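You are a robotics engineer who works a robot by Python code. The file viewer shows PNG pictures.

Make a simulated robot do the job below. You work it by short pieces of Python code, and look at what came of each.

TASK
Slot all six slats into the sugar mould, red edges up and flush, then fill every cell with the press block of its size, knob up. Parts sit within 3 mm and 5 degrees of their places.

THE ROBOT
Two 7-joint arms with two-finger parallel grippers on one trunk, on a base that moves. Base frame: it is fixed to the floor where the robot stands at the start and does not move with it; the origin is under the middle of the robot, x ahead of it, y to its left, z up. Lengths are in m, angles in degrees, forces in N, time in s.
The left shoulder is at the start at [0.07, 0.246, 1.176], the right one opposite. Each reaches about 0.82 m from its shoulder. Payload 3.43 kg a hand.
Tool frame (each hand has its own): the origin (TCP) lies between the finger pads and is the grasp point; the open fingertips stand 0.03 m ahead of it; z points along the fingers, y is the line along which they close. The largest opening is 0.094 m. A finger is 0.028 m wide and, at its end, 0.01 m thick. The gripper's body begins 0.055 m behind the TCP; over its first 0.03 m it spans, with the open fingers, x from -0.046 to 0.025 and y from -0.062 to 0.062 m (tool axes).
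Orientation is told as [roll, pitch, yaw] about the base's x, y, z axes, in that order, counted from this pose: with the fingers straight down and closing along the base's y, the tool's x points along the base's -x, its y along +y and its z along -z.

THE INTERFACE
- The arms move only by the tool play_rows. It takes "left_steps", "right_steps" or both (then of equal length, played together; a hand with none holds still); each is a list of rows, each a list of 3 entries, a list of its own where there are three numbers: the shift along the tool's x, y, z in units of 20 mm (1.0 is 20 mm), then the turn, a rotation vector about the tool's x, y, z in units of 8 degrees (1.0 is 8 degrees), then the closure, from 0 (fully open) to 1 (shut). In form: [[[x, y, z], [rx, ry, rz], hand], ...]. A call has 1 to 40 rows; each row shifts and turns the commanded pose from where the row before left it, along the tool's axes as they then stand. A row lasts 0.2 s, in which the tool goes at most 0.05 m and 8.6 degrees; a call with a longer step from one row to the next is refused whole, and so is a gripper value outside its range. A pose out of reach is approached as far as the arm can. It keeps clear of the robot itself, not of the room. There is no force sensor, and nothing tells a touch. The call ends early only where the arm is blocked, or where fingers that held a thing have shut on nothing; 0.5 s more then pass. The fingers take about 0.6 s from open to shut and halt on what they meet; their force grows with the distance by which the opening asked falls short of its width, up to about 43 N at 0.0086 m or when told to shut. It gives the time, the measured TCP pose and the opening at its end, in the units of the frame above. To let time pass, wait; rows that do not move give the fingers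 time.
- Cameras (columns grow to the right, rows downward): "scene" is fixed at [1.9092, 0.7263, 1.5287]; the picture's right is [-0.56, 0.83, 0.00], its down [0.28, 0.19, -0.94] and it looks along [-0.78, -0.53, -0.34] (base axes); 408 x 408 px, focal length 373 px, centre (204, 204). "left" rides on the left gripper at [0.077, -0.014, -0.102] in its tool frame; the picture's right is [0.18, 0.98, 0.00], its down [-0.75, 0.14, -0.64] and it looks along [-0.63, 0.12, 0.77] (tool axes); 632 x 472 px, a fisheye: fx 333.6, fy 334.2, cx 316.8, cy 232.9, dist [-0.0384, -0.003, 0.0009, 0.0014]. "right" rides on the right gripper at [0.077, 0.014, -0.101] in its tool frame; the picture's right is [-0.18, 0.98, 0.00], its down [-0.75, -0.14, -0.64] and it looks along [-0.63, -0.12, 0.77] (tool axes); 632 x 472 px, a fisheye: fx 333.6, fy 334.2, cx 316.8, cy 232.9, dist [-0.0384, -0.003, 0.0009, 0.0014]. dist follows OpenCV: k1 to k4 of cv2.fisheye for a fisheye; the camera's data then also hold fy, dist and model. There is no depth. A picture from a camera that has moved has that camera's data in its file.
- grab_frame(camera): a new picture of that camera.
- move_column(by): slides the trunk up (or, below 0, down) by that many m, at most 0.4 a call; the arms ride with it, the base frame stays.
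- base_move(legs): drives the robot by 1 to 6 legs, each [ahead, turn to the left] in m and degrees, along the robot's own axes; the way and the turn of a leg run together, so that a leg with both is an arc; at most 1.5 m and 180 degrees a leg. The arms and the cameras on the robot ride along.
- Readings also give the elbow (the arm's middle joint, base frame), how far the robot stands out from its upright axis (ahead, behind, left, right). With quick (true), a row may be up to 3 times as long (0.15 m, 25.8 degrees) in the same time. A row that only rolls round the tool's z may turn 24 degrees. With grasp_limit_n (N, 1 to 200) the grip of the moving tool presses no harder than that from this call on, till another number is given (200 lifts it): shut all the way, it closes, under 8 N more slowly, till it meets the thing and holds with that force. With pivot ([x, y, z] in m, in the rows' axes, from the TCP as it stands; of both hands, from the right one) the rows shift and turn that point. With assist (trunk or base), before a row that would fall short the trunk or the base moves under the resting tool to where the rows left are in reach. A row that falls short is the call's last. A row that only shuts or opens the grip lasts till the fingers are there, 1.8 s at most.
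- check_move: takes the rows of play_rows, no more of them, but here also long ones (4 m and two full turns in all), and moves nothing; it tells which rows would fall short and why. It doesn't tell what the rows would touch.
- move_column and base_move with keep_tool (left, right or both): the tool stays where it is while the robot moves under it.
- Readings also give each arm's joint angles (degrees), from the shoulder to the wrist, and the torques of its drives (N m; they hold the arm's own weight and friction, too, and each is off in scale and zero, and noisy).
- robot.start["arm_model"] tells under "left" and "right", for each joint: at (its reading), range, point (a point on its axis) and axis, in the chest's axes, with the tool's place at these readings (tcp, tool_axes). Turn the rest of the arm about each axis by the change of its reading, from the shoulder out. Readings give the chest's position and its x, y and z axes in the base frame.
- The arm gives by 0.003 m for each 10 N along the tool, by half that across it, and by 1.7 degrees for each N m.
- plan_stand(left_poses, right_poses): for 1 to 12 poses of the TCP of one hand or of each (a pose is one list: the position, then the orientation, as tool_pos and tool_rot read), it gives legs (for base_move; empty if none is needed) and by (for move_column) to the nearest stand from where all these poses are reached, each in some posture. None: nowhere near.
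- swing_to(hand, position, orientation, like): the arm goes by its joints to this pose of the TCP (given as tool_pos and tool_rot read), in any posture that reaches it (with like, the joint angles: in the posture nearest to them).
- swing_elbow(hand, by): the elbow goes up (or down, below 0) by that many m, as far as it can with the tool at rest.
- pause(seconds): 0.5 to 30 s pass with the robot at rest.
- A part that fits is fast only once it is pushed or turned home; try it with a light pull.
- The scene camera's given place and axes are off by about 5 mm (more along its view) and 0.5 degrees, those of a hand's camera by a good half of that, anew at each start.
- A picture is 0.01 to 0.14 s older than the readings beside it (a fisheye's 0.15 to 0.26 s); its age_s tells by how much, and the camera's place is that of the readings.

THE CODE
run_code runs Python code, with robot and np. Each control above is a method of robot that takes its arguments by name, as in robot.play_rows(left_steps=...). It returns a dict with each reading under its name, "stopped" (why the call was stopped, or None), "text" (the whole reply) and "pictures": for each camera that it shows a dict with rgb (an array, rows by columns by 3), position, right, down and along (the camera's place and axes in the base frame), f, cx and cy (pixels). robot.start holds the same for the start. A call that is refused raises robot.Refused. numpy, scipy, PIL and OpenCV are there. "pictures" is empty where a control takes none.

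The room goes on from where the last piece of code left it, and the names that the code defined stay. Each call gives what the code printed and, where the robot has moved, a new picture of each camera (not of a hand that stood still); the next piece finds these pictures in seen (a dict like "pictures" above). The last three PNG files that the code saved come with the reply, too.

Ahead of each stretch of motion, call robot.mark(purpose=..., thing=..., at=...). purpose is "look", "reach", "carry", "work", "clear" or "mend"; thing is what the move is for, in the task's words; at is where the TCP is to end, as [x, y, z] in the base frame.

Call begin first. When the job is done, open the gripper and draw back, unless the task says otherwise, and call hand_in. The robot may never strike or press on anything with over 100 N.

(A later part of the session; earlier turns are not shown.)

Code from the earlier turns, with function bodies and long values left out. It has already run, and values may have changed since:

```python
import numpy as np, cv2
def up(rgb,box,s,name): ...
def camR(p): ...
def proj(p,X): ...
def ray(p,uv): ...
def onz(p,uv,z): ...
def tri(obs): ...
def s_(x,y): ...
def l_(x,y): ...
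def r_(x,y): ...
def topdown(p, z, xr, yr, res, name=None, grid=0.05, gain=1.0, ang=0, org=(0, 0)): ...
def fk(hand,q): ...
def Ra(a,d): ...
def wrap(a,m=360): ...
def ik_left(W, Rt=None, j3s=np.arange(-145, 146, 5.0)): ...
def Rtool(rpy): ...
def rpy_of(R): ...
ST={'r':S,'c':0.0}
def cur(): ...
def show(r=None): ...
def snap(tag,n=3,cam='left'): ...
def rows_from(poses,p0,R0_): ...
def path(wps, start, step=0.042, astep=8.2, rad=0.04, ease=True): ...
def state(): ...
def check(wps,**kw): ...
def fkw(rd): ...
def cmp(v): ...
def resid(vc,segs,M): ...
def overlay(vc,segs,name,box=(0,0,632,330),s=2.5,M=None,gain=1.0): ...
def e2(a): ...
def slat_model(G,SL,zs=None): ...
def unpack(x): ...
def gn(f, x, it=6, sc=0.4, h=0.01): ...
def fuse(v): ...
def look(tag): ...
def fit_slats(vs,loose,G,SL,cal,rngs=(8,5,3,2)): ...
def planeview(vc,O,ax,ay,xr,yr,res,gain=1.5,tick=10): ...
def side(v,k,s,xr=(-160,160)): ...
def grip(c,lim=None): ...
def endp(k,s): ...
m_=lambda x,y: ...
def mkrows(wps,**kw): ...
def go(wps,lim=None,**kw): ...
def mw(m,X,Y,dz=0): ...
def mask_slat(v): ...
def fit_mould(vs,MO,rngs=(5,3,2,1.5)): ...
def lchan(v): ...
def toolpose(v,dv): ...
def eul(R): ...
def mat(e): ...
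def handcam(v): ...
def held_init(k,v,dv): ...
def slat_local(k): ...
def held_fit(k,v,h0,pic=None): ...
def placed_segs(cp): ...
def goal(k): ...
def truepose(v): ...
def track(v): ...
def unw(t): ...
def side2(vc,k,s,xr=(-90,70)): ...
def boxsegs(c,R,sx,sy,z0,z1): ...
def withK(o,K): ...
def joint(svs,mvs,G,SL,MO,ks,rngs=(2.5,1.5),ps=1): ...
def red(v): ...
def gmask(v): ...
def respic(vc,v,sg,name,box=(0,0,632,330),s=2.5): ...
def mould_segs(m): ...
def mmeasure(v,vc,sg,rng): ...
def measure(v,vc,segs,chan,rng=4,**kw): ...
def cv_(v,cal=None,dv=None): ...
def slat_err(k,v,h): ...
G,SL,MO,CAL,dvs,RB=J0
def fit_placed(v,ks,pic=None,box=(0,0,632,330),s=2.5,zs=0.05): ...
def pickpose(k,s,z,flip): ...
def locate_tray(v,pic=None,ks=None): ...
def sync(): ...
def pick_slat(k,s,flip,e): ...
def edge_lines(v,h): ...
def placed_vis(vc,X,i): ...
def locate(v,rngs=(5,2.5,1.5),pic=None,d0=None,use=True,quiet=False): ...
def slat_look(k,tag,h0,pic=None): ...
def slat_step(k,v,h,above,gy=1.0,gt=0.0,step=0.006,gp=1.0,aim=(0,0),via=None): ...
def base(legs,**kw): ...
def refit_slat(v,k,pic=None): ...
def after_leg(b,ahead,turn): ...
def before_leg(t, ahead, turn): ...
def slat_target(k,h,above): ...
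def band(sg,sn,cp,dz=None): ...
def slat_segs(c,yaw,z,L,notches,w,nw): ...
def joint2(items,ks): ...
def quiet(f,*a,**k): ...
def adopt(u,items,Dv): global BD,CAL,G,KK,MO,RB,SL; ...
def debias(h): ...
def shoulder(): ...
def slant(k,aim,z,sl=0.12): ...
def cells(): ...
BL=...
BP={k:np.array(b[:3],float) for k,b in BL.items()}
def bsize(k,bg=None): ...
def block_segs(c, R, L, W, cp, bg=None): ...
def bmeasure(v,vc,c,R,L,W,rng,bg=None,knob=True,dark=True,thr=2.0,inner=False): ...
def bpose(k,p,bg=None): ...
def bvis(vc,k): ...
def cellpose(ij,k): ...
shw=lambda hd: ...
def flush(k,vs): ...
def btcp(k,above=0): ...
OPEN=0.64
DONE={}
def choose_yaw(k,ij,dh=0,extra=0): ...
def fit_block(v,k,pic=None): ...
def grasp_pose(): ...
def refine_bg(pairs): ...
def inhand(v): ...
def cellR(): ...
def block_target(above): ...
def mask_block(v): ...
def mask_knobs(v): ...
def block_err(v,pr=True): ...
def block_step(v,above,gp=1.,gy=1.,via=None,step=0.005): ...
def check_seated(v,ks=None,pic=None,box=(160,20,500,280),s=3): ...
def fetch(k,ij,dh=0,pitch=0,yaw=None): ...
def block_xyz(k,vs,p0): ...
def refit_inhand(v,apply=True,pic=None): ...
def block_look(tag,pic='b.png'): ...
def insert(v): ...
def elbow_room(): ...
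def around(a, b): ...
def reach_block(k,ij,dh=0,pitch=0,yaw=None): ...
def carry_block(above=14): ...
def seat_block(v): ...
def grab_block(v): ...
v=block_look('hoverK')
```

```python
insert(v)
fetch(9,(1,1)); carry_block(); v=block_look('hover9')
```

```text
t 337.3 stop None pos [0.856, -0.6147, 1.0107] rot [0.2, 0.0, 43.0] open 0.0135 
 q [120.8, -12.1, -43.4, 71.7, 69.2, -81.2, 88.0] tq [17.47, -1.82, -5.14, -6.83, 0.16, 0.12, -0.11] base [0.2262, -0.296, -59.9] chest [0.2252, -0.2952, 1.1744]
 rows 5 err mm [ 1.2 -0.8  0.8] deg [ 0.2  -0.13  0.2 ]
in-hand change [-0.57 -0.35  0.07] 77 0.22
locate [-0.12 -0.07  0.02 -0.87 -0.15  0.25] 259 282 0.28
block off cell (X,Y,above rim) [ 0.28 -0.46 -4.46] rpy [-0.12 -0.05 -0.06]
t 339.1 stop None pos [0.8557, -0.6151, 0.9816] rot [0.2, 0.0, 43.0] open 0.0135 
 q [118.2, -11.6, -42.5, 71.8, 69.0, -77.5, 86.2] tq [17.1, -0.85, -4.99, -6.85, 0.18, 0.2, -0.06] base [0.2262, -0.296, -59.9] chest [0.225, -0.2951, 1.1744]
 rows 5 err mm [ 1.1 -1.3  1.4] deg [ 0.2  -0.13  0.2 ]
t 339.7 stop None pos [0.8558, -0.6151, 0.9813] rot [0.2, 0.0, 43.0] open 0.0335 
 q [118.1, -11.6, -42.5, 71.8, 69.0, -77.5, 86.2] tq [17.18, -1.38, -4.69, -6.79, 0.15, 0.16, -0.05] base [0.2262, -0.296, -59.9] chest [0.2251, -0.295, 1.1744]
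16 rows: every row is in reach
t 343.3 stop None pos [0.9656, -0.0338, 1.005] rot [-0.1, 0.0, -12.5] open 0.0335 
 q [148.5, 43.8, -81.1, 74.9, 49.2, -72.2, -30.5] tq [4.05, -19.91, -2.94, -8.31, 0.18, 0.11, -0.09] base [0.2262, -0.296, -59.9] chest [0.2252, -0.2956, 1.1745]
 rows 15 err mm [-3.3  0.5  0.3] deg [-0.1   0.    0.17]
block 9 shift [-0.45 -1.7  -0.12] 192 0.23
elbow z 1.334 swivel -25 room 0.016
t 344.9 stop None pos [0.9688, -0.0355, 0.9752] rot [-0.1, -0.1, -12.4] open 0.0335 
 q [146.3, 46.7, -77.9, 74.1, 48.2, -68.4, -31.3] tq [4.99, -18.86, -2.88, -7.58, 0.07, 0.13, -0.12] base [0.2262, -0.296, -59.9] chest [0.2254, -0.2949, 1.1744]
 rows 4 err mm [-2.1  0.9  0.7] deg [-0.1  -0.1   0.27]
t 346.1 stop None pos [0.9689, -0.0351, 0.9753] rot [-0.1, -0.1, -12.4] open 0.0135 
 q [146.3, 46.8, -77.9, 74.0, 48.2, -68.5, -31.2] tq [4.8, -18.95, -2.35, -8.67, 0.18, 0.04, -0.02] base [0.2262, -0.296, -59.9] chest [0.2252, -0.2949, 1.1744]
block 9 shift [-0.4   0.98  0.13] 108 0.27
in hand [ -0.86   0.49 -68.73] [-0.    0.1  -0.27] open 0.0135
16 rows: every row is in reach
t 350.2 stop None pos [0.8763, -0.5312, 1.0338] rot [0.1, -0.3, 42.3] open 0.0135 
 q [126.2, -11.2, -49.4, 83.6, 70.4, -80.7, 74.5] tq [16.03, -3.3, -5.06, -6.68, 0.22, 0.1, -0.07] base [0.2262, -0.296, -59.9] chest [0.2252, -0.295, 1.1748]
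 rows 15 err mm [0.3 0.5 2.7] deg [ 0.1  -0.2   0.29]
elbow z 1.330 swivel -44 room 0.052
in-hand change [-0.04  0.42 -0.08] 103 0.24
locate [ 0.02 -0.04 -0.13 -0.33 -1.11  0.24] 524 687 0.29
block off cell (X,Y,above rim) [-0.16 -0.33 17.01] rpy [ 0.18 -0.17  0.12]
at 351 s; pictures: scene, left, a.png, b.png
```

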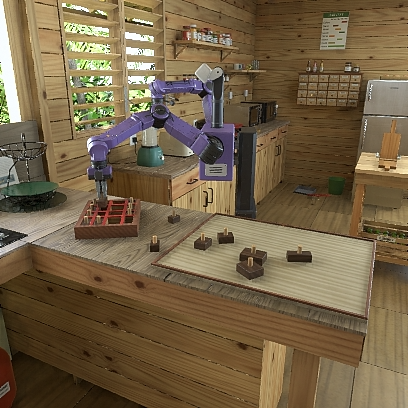

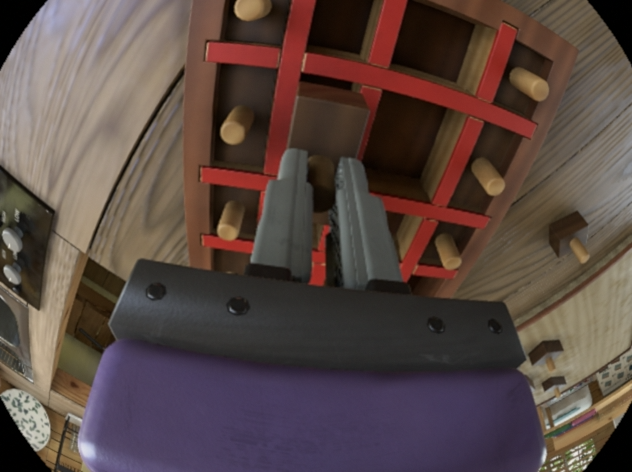

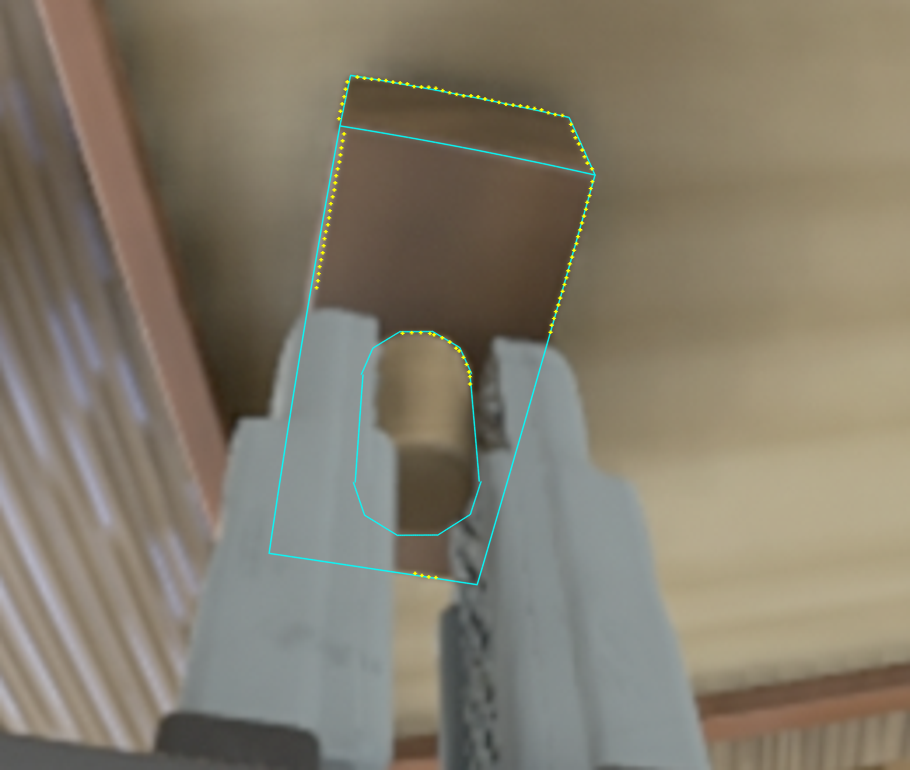

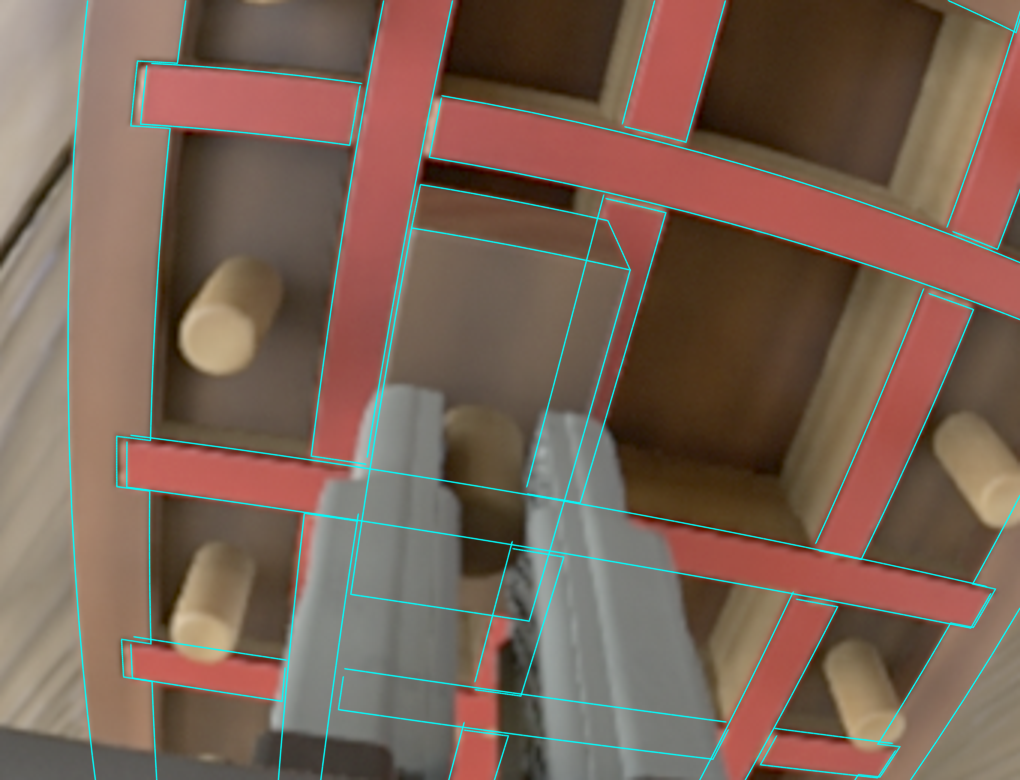

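```python
insert(v)
fetch(4,(2,1)); carry_block(); v=block_look('hover4')
```

```text
t 352.2 stop None pos [0.8766, -0.5307, 1.0121] rot [0.2, -0.3, 42.3] open 0.0135 
 q [124.3, -10.7, -48.4, 83.9, 70.5, -77.7, 72.9] tq [15.71, -2.25, -5.3, -7.01, 0.17, 0.19, -0.14] base [0.2262, -0.296, -59.9] chest [0.2252, -0.2951, 1.1748]
 rows 6 err mm [0.7 0.8 2. ] deg [ 0.2  -0.2   0.35]
in-hand change [-0.25  0.31 -0.3 ] 85 0.14
locate [-0.06 -0.07 -0.23 -0.65 -1.54 -0.  ] 521 656 0.31
block off cell (X,Y,above rim) [-0.12 -0.84 -5.2 ] rpy [ 0.1  -0.22  0.05]
t 353.9 stop None pos [0.8759, -0.5306, 0.9819] rot [0.2, -0.2, 42.2] open 0.0135 
 q [121.8, -10.0, -47.0, 84.4, 70.7, -73.7, 70.7] tq [15.57, -1.6, -4.91, -6.79, 0.25, 0.12, -0.06] base [0.2262, -0.296, -59.9] chest [0.2253, -0.2951, 1.1748]
 rows 5 err mm [0.2 0.6 0.8] deg [ 0.2  -0.1   0.25]
t 354.5 stop None pos [0.876, -0.5308, 0.9815] rot [0.1, -0.2, 42.2] open 0.0338 
 q [121.7, -9.9, -47.0, 84.4, 70.7, -73.7, 70.7] tq [15.69, -2.17, -5.17, -7.14, 0.17, 0.1, -0.04] base [0.2262, -0.296, -59.9] chest [0.2252, -0.2951, 1.1748]
12 rows: every row is in reach
t 357.5 stop None pos [0.9639, -0.1446, 0.9935] rot [-0.1, 0.1, 37.0] open 0.0338 
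 q [132.9, 29.6, -72.3, 85.4, 63.0, -71.2, 20.7] tq [8.54, -13.81, -4.51, -7.11, 0.21, 0.1, -0.11] base [0.2262, -0.296, -59.9] chest [0.225, -0.2952, 1.1739]
 rows 12 err mm [-2.4  0.5  1.8] deg [-0.1   0.1   0.07]
block 4 shift [-0.1  -0.68  0.48] 158 0.41
elbow z 1.329 swivel -37 room 0.037
t 359.1 stop None pos [0.9671, -0.1464, 0.9611] rot [-0.1, 0.1, 37.0] open 0.0338 
 q [130.2, 32.3, -68.9, 84.4, 62.9, -67.3, 19.3] tq [8.3, -12.11, -4.06, -7.15, 0.19, 0.14, -0.09] base [0.2262, -0.296, -59.9] chest [0.2245, -0.2945, 1.1743]
 rows 4 err mm [-1.  -0.1  0.5] deg [-0.1   0.1   0.07]
t 360.3 stop None pos [0.966, -0.1444, 0.9602] rot [-0.1, 0.1, 37.0] open 0.0133 
 q [130.3, 32.3, -68.9, 84.6, 62.9, -67.1, 19.1] tq [8.69, -13.23, -5.07, -6.21, 0.14, 0.05, -0.11] base [0.2262, -0.296, -59.9] chest [0.2244, -0.2945, 1.1744]
block 4 shift [-0.36  0.96  0.56] 71 0.24
in hand [  0.16   0.43 -67.  ] [-0.   -0.08  0.96] open 0.0133
12 rows: every row is in reach
t 363.5 stop None pos [0.9284, -0.4844, 1.0315] rot [-0.1, 0.3, 40.8] open 0.0133 
 q [124.4, -1.5, -52.5, 77.9, 69.0, -81.6, 68.2] tq [15.49, -4.33, -5.25, -7.28, 0.16, 0.15, -0.12] base [0.2262, -0.296, -59.9] chest [0.2245, -0.2941, 1.1747]
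 rows 11 err mm [-0.7 -0.2  2.1] deg [-0.1   0.22  0.02]
elbow z 1.326 swivel -42 room 0.044
in-hand change [-0.13 -0.1  -0.38] 70 0.3
locate [-0.02 -0.15 -0.21 -1.09 -1.06  0.08] 503 740 0.3
block off cell (X,Y,above rim) [-2.35 -0.08 16.55] rpy [-0.16  0.07 -0.18]
at 364 s; pictures: scene, left, a.png, b.png
```

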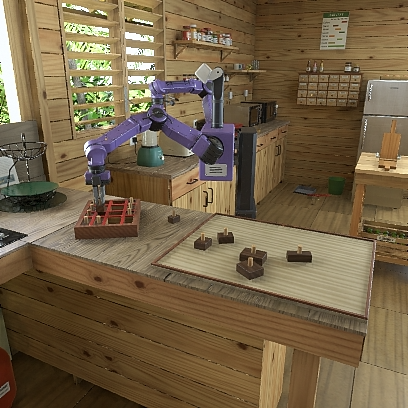

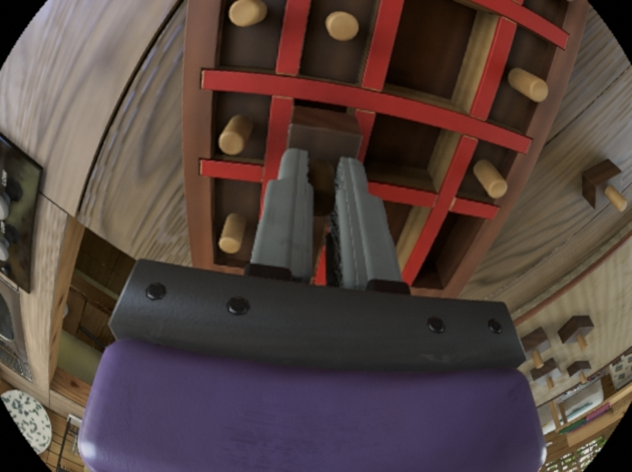

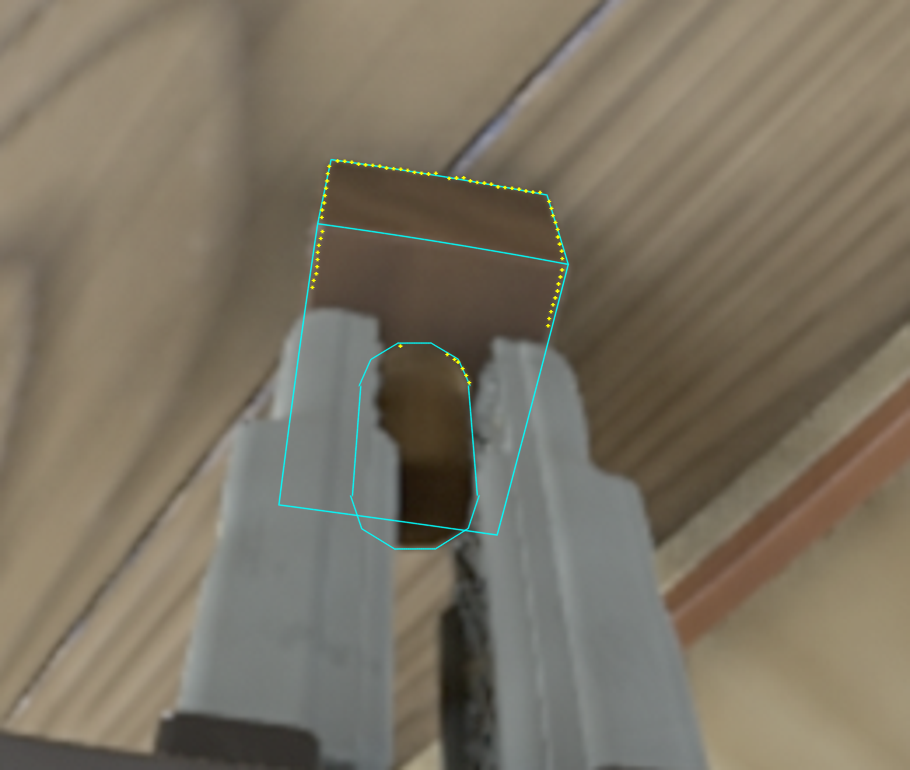

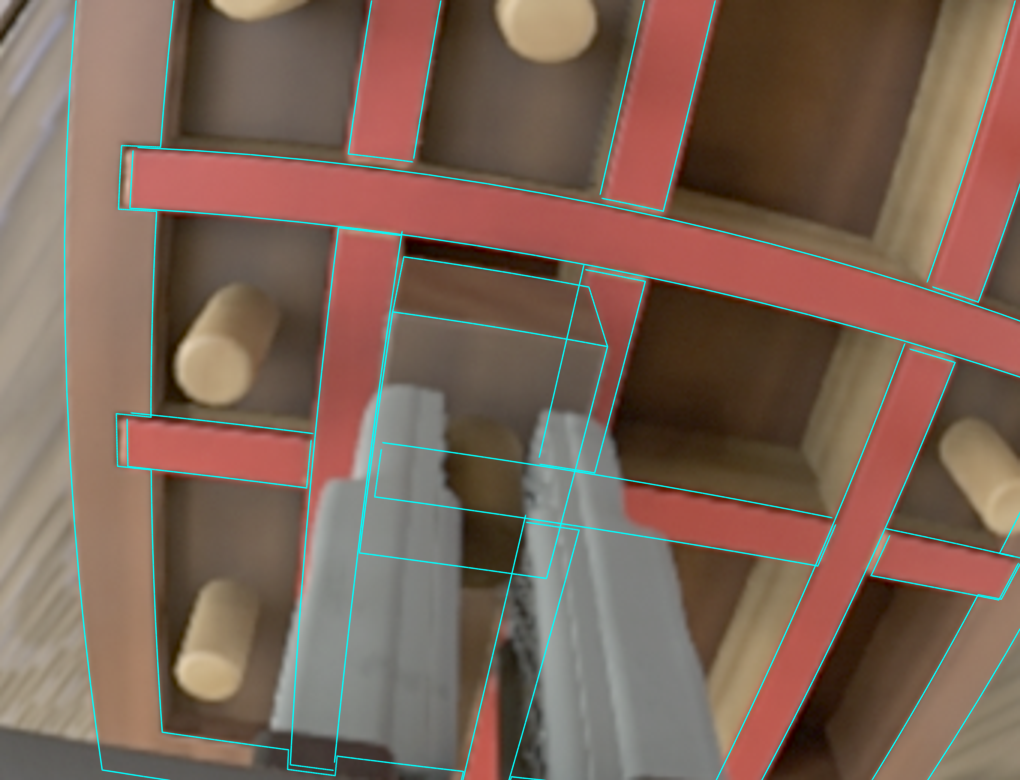

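```python
insert(v)
print(DONE)
for k in BP:
    if k not in DONE: print(k, np.round(BP[k],4), BL[k])
print(ST['cmd'])
```

```text
t 365.5 stop None pos [0.9304, -0.4833, 1.01] rot [0.0, 0.5, 41.1] open 0.0133 
 q [121.5, -0.9, -52.6, 77.6, 70.8, -80.0, 66.7] tq [15.75, -3.29, -5.79, -7.05, 0.0, 0.35, 0.03] base [0.2262, -0.296, -59.9] chest [0.2251, -0.296, 1.1739]
 rows 6 err mm [ 0.1 -0.2  1.2] deg [0.   0.42 0.23]
in-hand change [-0.16  0.02 -0.15] 65 0.21
locate [-0.12 -0.22 -0.25 -0.87 -0.16  0.3 ] 462 753 0.29
block off cell (X,Y,above rim) [-0.01 -0.83 -4.86] rpy [-0.21  0.27  0.09]
t 367.4 stop None pos [0.9296, -0.4831, 0.9805] rot [0.0, 0.3, 41.2] open 0.0133 
 q [119.0, -0.5, -51.1, 78.2, 70.9, -76.0, 64.6] tq [15.91, -4.15, -5.44, -6.42, 0.12, 0.17, -0.07] base [0.2262, -0.296, -59.9] chest [0.225, -0.296, 1.174]
 rows 5 err mm [-0.5 -0.3  1. ] deg [0.   0.22 0.33]
t 368.3 stop None pos [0.9296, -0.4832, 0.9809] rot [0.0, 0.3, 41.2] open 0.0336 
 q [118.9, -0.3, -51.1, 78.0, 70.8, -76.0, 64.6] tq [16.34, -4.52, -4.81, -6.4, 0.19, 0.08, -0.03] base [0.2262, -0.296, -59.9] chest [0.225, -0.2957, 1.174]
{5: (np.float64(24.597591506022084), np.float64(84.27696568252159), 0), 2: (np.float64(-119.73066210247646), np.float64(84.27696568252159), 0), 8: (np.float64(-47.49179858580573), np.float64(84.27696568252159), 0), 11: (np.float64(102.22358175710265), np.float64(-83.91491203666797), 0), 6: (np.float64(24.597591506022084), np.float64(-83.91491203666797), 0), 10: (np.float64(102.22358175710265), np.float64(-35.72789007407802), 0), 7: (np.float64(-47.49179858580573), np.float64(-83.91491203666797), 0), 3: (np.float64(-119.73066210247646), np.float64(-83.91491203666797), 0), 9: (np.float64(-47.49179858580573), np.float64(-35.72789007407802), 0), 4: (np.float64(24.597591506022084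), np.float64(-35.72789007407802), 0)}
1 [ 711.5278 -261.1115   -6.9959] (712, -255, -5, 48, 36, 0)
12 [756.0095 335.5418 -58.665 ] (756, 336, -58, 84, 36, 1)
13 [773.2236  46.1779 -49.1883] (773, 46, -48, 60, 48, 1)
14 [863.2072   3.2381   7.1577] (865, 4, 7, 60, 48, 1)
15 [935.2883 239.4222  67.5535] (937, 240, 65, 72, 60, 1)
16 [847.5586 205.9845  98.7283] (847, 207, 98, 84, 60, 1)
[ 0.93008802 -0.48282028  0.97947108  0.          0.07915016 40.87172137  1.        ]
at 368 s; pictures: scene, left, b.png
```

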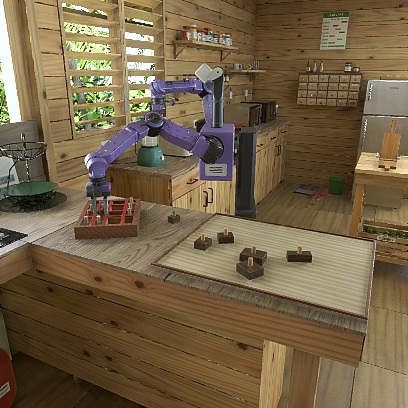

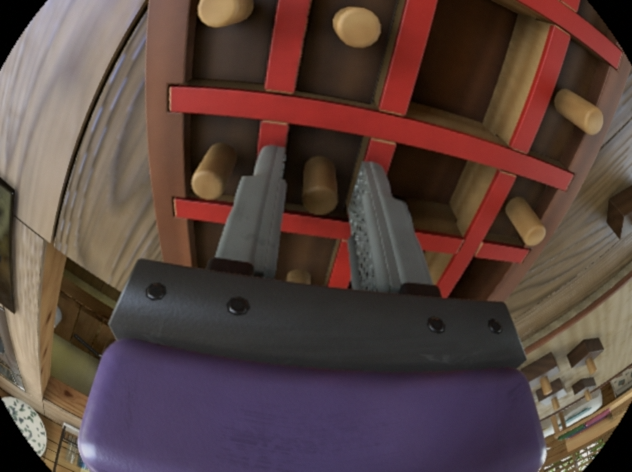

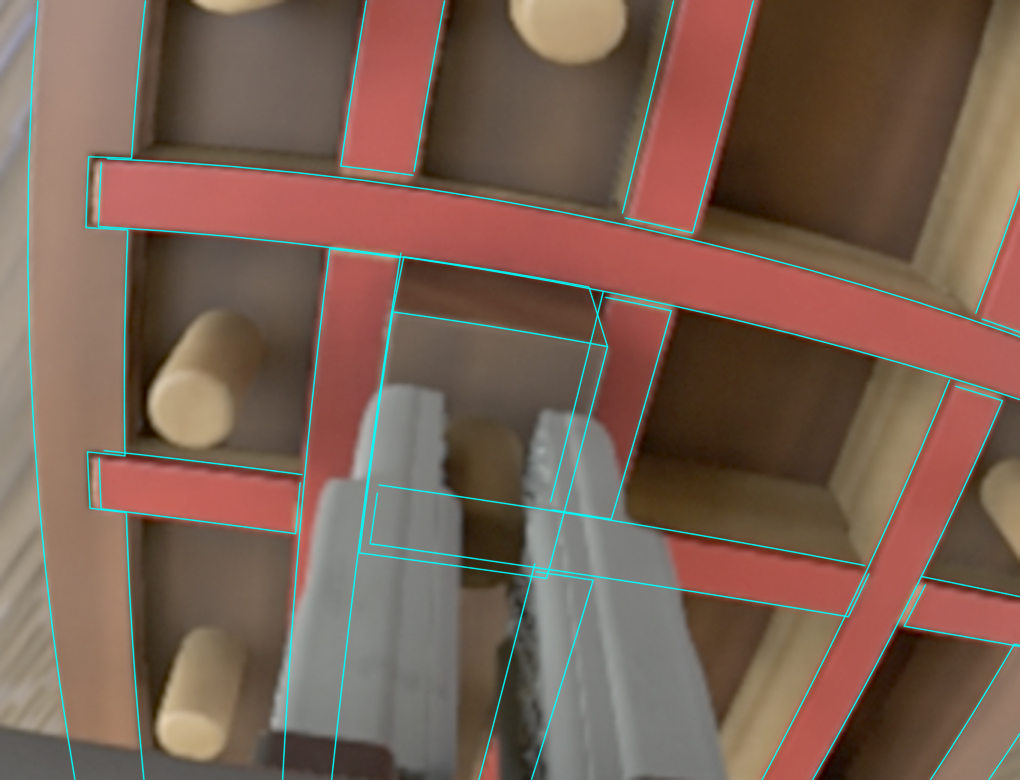

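```python
c=ST['cmd']
go([[c[0],c[1],1.04,c[3],c[4],c[5],OPEN]])
robot.mark(purpose='reach',thing='press block 60 x 48 mm',at=[0.863,0.003,0.975])
base([[0,23]])
s=shoulder()
for k,ij in ((14,(2,2)),(1,(0,1)),(13,(0,2)),(16,(3,2)),(12,(3,3)),(15,(1,2))):
    X,Y,a=cellpose(ij,k); print(k,np.round(np.linalg.norm(BP[k][:2]*1e-3-s[:2]),3),np.round(np.linalg.norm(mw(MO,X,Y)[:2]-s[:2]),3),choose_yaw(k,ij))
print(s,ST['cmd'])
```

```text
t 369.3 stop None pos [0.9289, -0.4842, 1.0406] rot [0.0, 0.3, 41.2] open 0.0336 
 q [124.6, -1.6, -53.5, 77.1, 69.8, -83.5, 69.2] tq [15.96, -3.95, -4.98, -7.28, 0.08, 0.02, -0.02] base [0.2262, -0.296, -59.9] chest [0.2241, -0.2967, 1.1738]
 rows 2 err mm [-1.2 -1.4  0.6] deg [0.   0.22 0.33]
t 371.3 stop None pos [0.948, -0.1974, 1.0405] rot [0.0, 0.2, 63.9] open 0.0336 
 q [124.7, -1.5, -53.4, 77.2, 69.7, -83.4, 69.3] tq [15.39, -4.58, -5.02, -7.28, 0.18, 0.01, -0.05] base [0.2212, -0.2972, -37.0] chest [0.224, -0.2953, 1.1736]
 edge clearance 0.31835102058608195 [0.575, 0.272, 0.576, 0.455]
14 0.458 0.548 (np.float64(7.157669308426861), np.float64(-48.262323327707534))
1 0.307 0.589 (np.float64(-6.995943578827209), np.float64(41.737676672292466))
13 0.392 0.529 (np.float64(40.81173513566618), np.float64(41.737676672292466))
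16 0.544 0.574 (np.float64(8.728292396665879), np.float64(-48.262323327707534))
12 0.578 0.519 (np.float64(31.335045661529122), np.float64(-48.262323327707534))
15 0.634 0.534 (np.float64(67.55353095500406), np.float64(41.737676672292466))
[ 0.42845786 -0.14118688  1.1734206 ] [ 0.948  -0.1974  1.0405  0.      0.2    63.9     0.64  ]
at 371 s; pictures: scene, right, left
```

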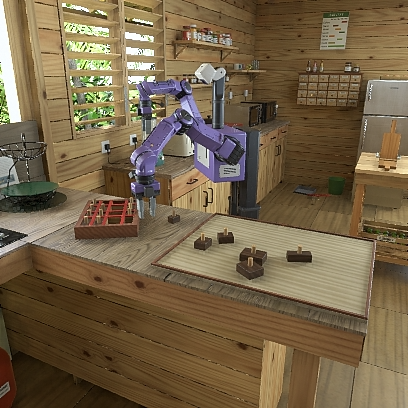

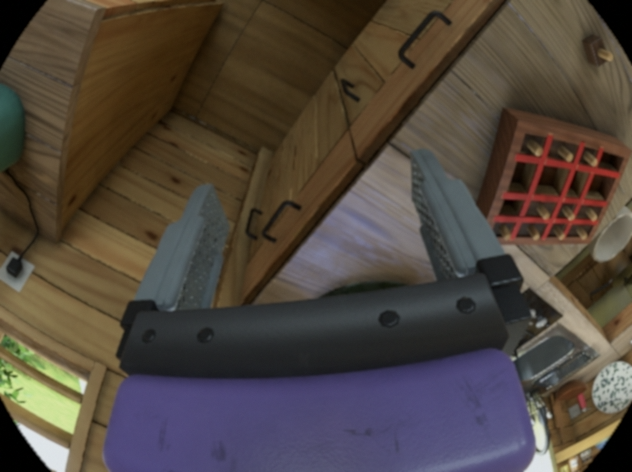

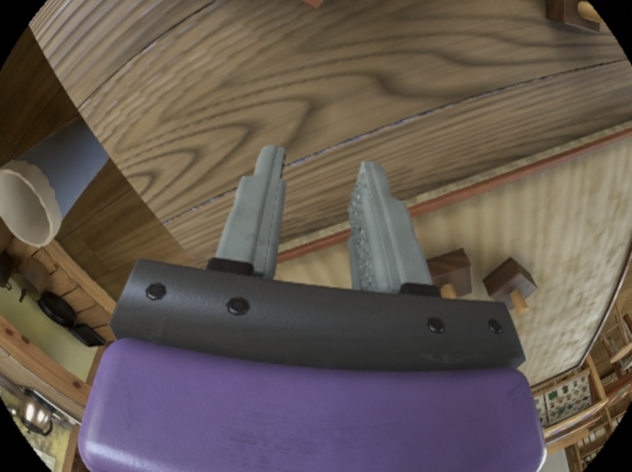

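```python
fetch(14,(2,2)); carry_block(); v=block_look('hover14')
```

```text
9 rows: every row is in reach
t 373.8 stop None pos [0.8628, 0.002, 1.0045] rot [-0.2, 0.1, 7.3] open 0.0336 
 q [136.3, 13.8, -61.5, 97.0, 57.4, -65.7, -19.6] tq [10.57, -11.02, -4.01, -6.97, 0.17, 0.1, -0.04] base [0.2212, -0.2972, -37.0] chest [0.2239, -0.2931, 1.1736]
 rows 9 err mm [-0.5 -0.8 -0.2] deg [-0.2   0.1   0.14]
block 14 shift [-0.27 -0.82  0.53] 196 0.19
elbow z 1.365 swivel -32 room 0.033
t 375.5 stop None pos [0.8626, 0.0031, 0.9749] rot [-0.2, 0.1, 7.3] open 0.0336 
 q [133.4, 15.6, -59.6, 97.3, 58.9, -61.9, -22.5] tq [10.68, -9.63, -4.22, -6.62, 0.14, 0.1, -0.11] base [0.2212, -0.2972, -37.0] chest [0.2243, -0.293, 1.1736]
 rows 4 err mm [-0.2  0.4 -0. ] deg [-0.2   0.1   0.14]
t 376.8 stop None pos [0.8628, 0.0032, 0.9746] rot [-0.2, 0.1, 7.3] open 0.0136 
 q [133.4, 15.7, -59.6, 97.2, 58.9, -61.9, -22.5] tq [10.8, -9.16, -4.04, -7.1, 0.16, -0.03, -0.06] base [0.2212, -0.2972, -37.0] chest [0.2243, -0.2931, 1.1736]
block 14 shift [ 0.09  0.87 -0.06] 119 0.22
in hand [  0.82   0.57 -68.16] [-0.   -0.16  0.29] open 0.0136
14 rows: every row is in reach
t 380.4 stop None pos [0.8875, -0.4396, 1.0305] rot [-0.2, 0.0, -48.6] open 0.0135 
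 q [128.1, -12.2, -24.3, 68.5, 51.3, -78.9, -8.0] tq [17.68, -0.21, -2.78, -8.71, 0.16, 0.09, -0.14] base [0.2212, -0.2972, -37.0] chest [0.2244, -0.2957, 1.1734]
 rows 13 err mm [-0.5 -0.7 -0. ] deg [-0.2  -0.16 -0.04]
elbow z 1.330 swivel -26 room 0.015
in-hand change [-0.05 -0.47 -0.3 ] 123 0.23
locate [-0.05 -0.06 -0.08  0.04 -0.42 -0.31] 619 894 0.25
block off cell (X,Y,above rim) [-1.57 -0.86 14.02] rpy [-0.1  -0.19 -0.05]
at 381 s; pictures: scene, left, a.png, b.png
```

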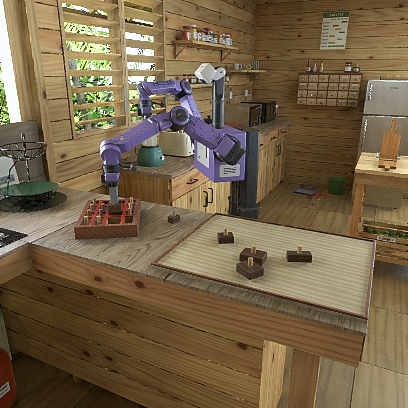

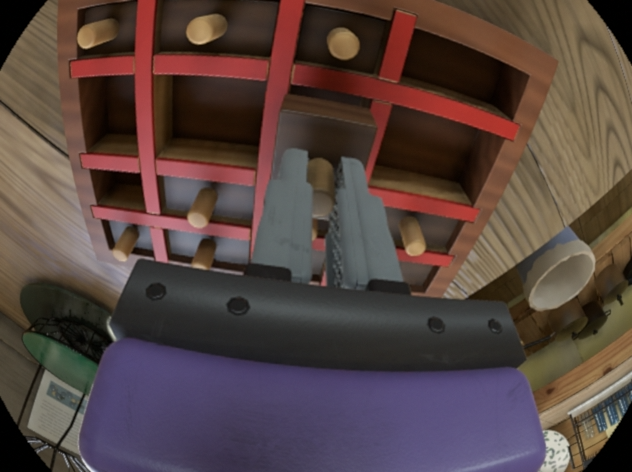

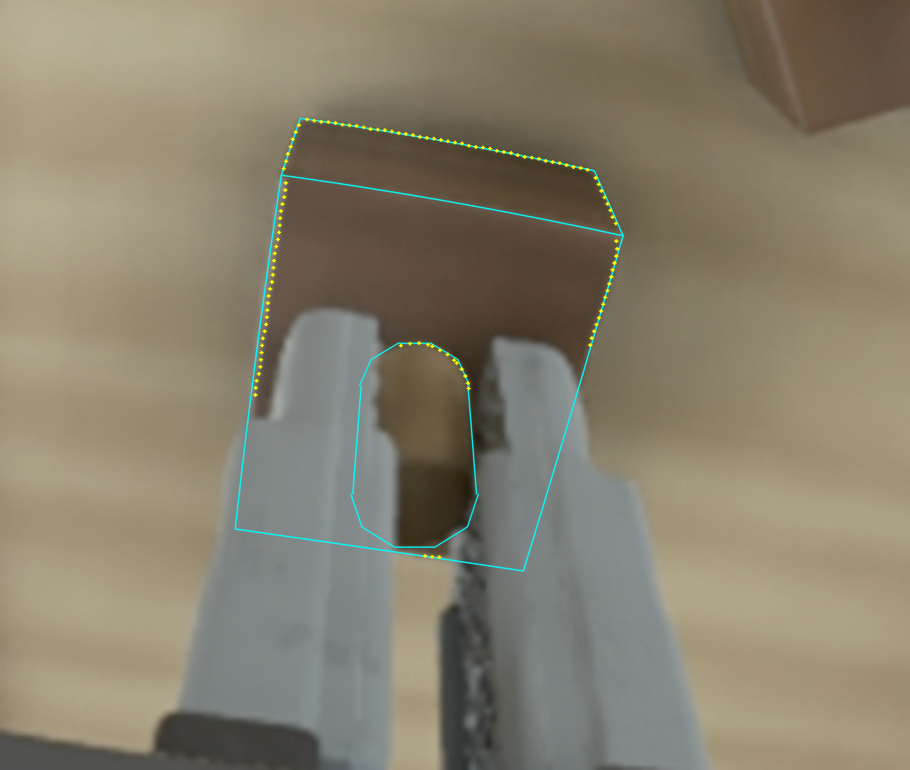

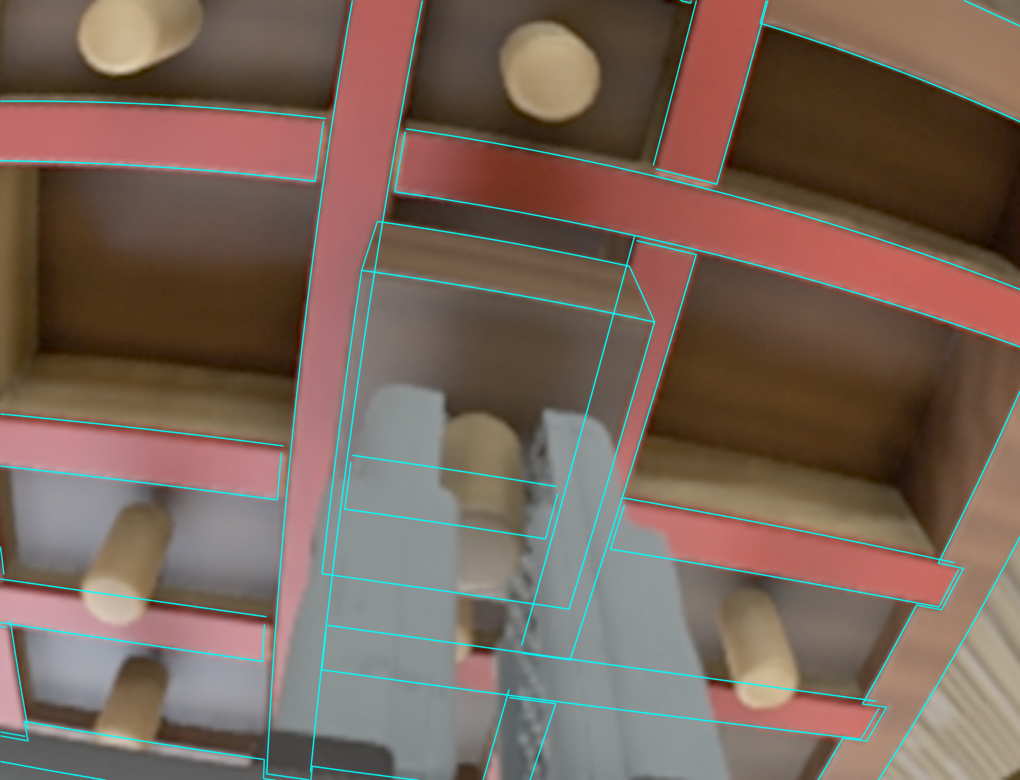

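```python
insert(v)
print(choose_yaw(1,(0,1)))
fetch(1,(0,1)); carry_block(); v=block_look('hover1')
```

```text
t 382.3 stop None pos [0.8886, -0.4386, 1.0132] rot [-0.1, 0.1, -48.6] open 0.0135 
 q [126.7, -12.2, -24.1, 69.2, 50.9, -76.3, -9.4] tq [17.7, -0.24, -2.76, -8.46, 0.12, 0.09, -0.14] base [0.2212, -0.2972, -37.0] chest [0.2242, -0.2962, 1.1734]
 rows 5 err mm [ 0.2 -0.9  0.7] deg [-0.1  -0.06 -0.07]
in-hand change [-0.12 -0.37  0.11] 123 0.48
locate [-0.05 -0.02 -0.03 -0.37  0.26 -0.8 ] 636 884 0.27
block off cell (X,Y,above rim) [-0.53  0.11 -4.05] rpy [-0.11 -0.18 -0.04]
t 384.4 stop None pos [0.8875, -0.4377, 0.9831] rot [-0.1, 0.1, -48.6] open 0.0135 
 q [123.9, -12.0, -23.7, 69.7, 50.2, -72.3, -11.2] tq [17.98, 0.26, -3.21, -8.56, 0.1, 0.09, -0.05] base [0.2212, -0.2972, -37.0] chest [0.2245, -0.2956, 1.1738]
 rows 5 err mm [-1.1 -0.1  0.7] deg [-0.1  -0.06 -0.07]
t 385.1 stop None pos [0.8876, -0.4378, 0.9829] rot [-0.1, 0.1, -48.6] open 0.0333 
 q [123.8, -11.9, -23.7, 69.6, 50.2, -72.3, -11.1] tq [17.15, 1.05, -2.85, -8.15, 0.15, 0.04, -0.06] base [0.2212, -0.2972, -37.0] chest [0.2245, -0.2955, 1.1738]
(np.float64(-96.99594357882721), np.float64(-48.262323327707534))
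10 rows: every row is in reach
t 387.5 stop None pos [0.708, -0.2615, 0.9947] rot [-0.1, 0.1, -97.1] open 0.0333 
 q [164.6, -4.7, -16.1, 133.2, 25.8, -39.6, -77.2] tq [9.34, -1.93, -0.18, -6.38, 0.23, 0.09, -0.04] base [0.2212, -0.2972, -37.0] chest [0.224, -0.2956, 1.1743]
 rows 9 err mm [-3.1 -0.4  3. ] deg [-0.1  0.1 -0.1]
block 1 shift [-0.75 -0.49 -0.42] 132 0.46
elbow z 1.445 swivel -8 room 0.003
t 389.5 stop None pos [0.7111, -0.2608, 0.9599] rot [-0.1, 0.1, -97.1] open 0.0333 
 q [158.7, -2.1, -15.5, 132.8, 24.4, -32.5, -79.7] tq [9.58, -1.39, -0.07, -6.23, 0.15, 0.04, -0.04] base [0.2212, -0.2972, -37.0] chest [0.2243, -0.2961, 1.1742]
 rows 4 err mm [-1.4  0.2  0.1] deg [-0.1  0.1 -0.1]
t 390.7 stop None pos [0.7114, -0.2609, 0.9598] rot [-0.1, 0.1, -97.1] open 0.0135 
 q [158.6, -2.1, -15.5, 132.7, 24.4, -32.5, -79.7] tq [10.96, -2.27, 0.14, -5.51, 0.11, 0.13, -0.04] base [0.2212, -0.2972, -37.0] chest [0.2243, -0.2961, 1.1742]
block 1 shift [ 0.76  1.01 -0.42] 84 0.19
in hand [ -0.32  -0.01 -66.74] [-0.03 -0.   89.23] open 0.0135
12 rows: every row is in reach
t 394.1 stop None pos [0.8189, -0.5802, 1.0286] rot [0.1, 0.0, -47.6] open 0.0135 
 q [122.7, -13.2, -1.2, 51.4, 32.7, -84.0, 21.5] tq [18.56, 2.47, -0.43, -9.95, 0.12, 0.14, -0.13] base [0.2212, -0.2972, -37.0] chest [0.2239, -0.2956, 1.1738]
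 rows 11 err mm [-2.5 -0.  -0.5] deg [ 0.1  -0.03 -0.11]
elbow z 1.301 swivel -8 room 0.001
in-hand change [-0.34 -0.06  0.05] 99 0.17
locate [-0.01 -0.   -0.05 -0.08  0.43  0.2 ] 385 830 0.25
block off cell (X,Y,above rim) [-1.8   2.06 13.92] rpy [-0.05 -0.1  -0.11]
at 395 s; pictures: scene, left, a.png, b.png
```

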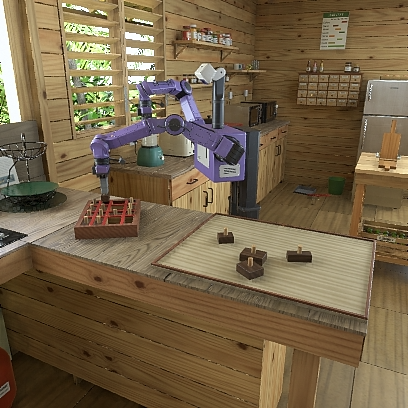

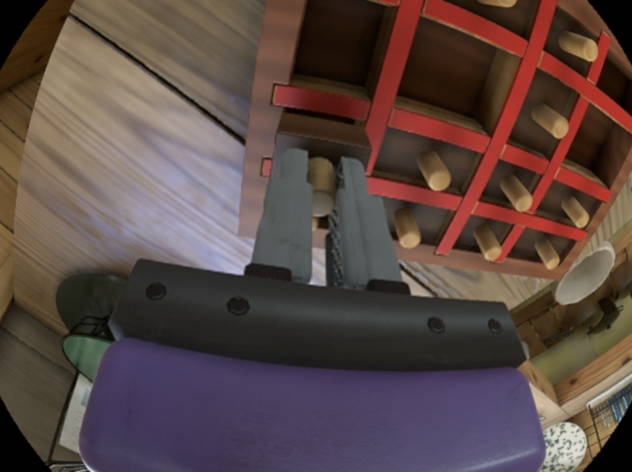

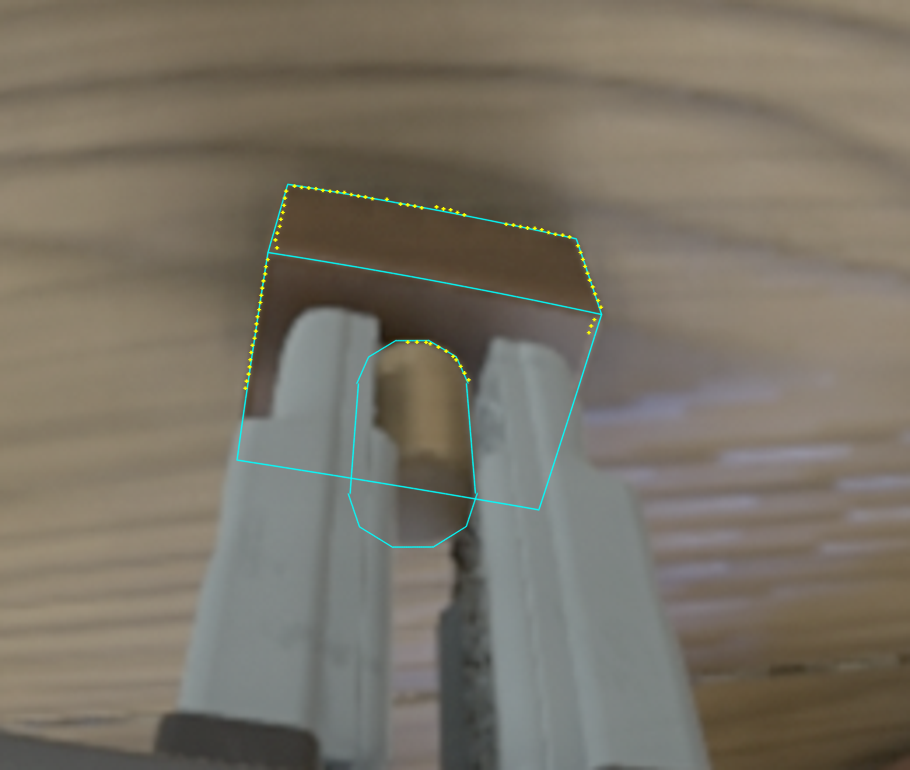

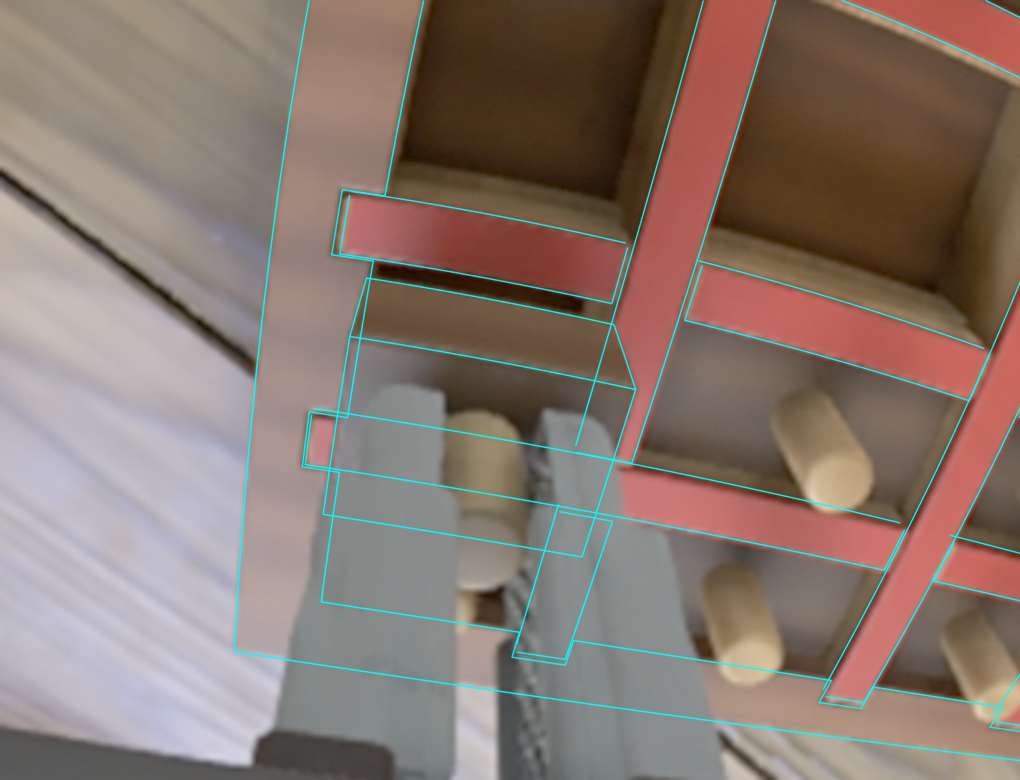

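```python
insert(v)
print(choose_yaw(13,(0,2)))
fetch(13,(0,2)); carry_block(); v=block_look('hover13')
```

```text
t 395.4 stop None pos [0.8229, -0.5802, 1.0236] rot [0.1, 0.1, -47.6] open 0.0135 
 q [121.4, -13.0, -1.4, 50.3, 32.6, -83.9, 21.4] tq [17.9, 2.81, 0.03, -10.31, 0.12, 0.11, -0.07] base [0.2212, -0.2972, -37.0] chest [0.2241, -0.2957, 1.1738]
 rows 2 err mm [-0.6  0.2  1.5] deg [ 0.1   0.07 -0.18]
in-hand change [-0.37 -0.2   0.18] 99 0.22
locate [-0.02  0.02 -0.06 -0.78  0.28 -0.26] 386 832 0.26
block off cell (X,Y,above rim) [-0.42 -0.01  7.81] rpy [-0.06 -0.06  0.08]
t 398.0 stop None pos [0.824, -0.5799, 1.0118] rot [0.0, 0.0, -47.6] open 0.0135 
 q [120.5, -13.1, -1.6, 50.8, 32.0, -82.1, 20.6] tq [18.29, 3.27, -0.26, -9.99, 0.18, 0.01, -0.03] base [0.2212, -0.2972, -37.0] chest [0.224, -0.2957, 1.1738]
 rows 4 err mm [0.3 0.3 1.5] deg [ 0.   -0.03 -0.14]
in-hand change [-0.11  0.26  0.43] 98 0.28
locate [-0.04 -0.02 -0.04 -1.27  0.33 -0.49] 371 799 0.28
block off cell (X,Y,above rim) [ 0.64 -0.19 -4.32] rpy [ 0.01 -0.07  0.09]
t 399.9 stop None pos [0.8228, -0.5805, 0.9809] rot [0.1, 0.1, -47.6] open 0.0135 
 q [117.5, -13.4, -2.1, 50.7, 30.8, -78.5, 19.3] tq [18.32, 2.1, 0.08, -10.04, 0.16, 0.22, -0.01] base [0.2212, -0.2972, -37.0] chest [0.2239, -0.2956, 1.1738]
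 rows 5 err mm [-0.6 -0.2  0.4] deg [ 0.1   0.07 -0.14]
t 400.4 stop None pos [0.8229, -0.5807, 0.9808] rot [0.1, 0.1, -47.6] open 0.0335 
 q [117.5, -13.4, -2.1, 50.7, 30.8, -78.5, 19.3] tq [18.04, 2.49, -0.16, -9.91, 0.13, 0.08, -0.06] base [0.2212, -0.2972, -37.0] chest [0.224, -0.2957, 1.1738]
(np.float64(-49.18826486433382), np.float64(-48.262323327707534))
17 rows: every row is in reach
t 404.2 stop None pos [0.7716, 0.0469, 1.0037] rot [0.0, 0.2, -48.9] open 0.0335 
 q [154.7, 16.1, -66.6, 113.8, 38.2, -51.5, -83.0] tq [6.62, -13.22, -1.6, -7.16, 0.17, 0.15, -0.09] base [0.2212, -0.2972, -37.0] chest [0.224, -0.2958, 1.1743]
 rows 16 err mm [-1.3  1.  -1. ] deg [0.   0.2  0.29]
block 13 shift [-0.46  0.53  0.58] 189 0.34
elbow z 1.412 swivel -17 room 0.010
t 405.8 stop None pos [0.7734, 0.0477, 0.9755] rot [0.0, 0.2, -48.9] open 0.0335 
 q [153.2, 19.8, -64.9, 113.7, 37.6, -46.7, -85.0] tq [6.96, -12.15, -1.22, -6.5, 0.1, 0.15, -0.11] base [0.2212, -0.2972, -37.0] chest [0.2243, -0.2954, 1.1743]
 rows 4 err mm [0.3 1.6 0.1] deg [0.   0.2  0.29]
t 406.9 stop None pos [0.7735, 0.0476, 0.9759] rot [0.1, 0.2, -48.9] open 0.0137 
 q [153.2, 19.8, -64.8, 113.6, 37.6, -46.8, -85.0] tq [6.53, -12.24, -1.41, -6.53, 0.12, -0.03, -0.03] base [0.2212, -0.2972, -37.0] chest [0.2239, -0.2956, 1.1743]
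block 13 shift [ 0.74  0.23 -0.45] 126 0.22
in hand [  0.86  -0.03 -69.76] [ 0.   -0.21 -0.16] open 0.0135
17 rows: every row is in reach
t 411.2 stop None pos [0.7803, -0.5337, 1.0332] rot [-0.3, 0.1, -48.4] open 0.0135 
 q [136.9, -10.5, 4.5, 75.6, 25.3, -71.4, 16.3] tq [16.6, 3.88, 0.06, -9.52, 0.2, -0.02, -0.06] base [0.2212, -0.2972, -37.0] chest [0.2239, -0.2958, 1.174]
 rows 16 err mm [-0.5  0.9  1.1] deg [-0.3  -0.11 -0.3 ]
elbow z 1.363 swivel -4 room 0.001
in-hand change [ 0.14 -0.1  -0.23] 122 0.24
locate [ 0.06 -0.02  0.04 -0.24 -1.31 -0.51] 577 738 0.27
block off cell (X,Y,above rim) [-1.27 -0.43 14.05] rpy [-0.18 -0.12 -0.25]
at 412 s; pictures: scene, left, a.png, b.png
```

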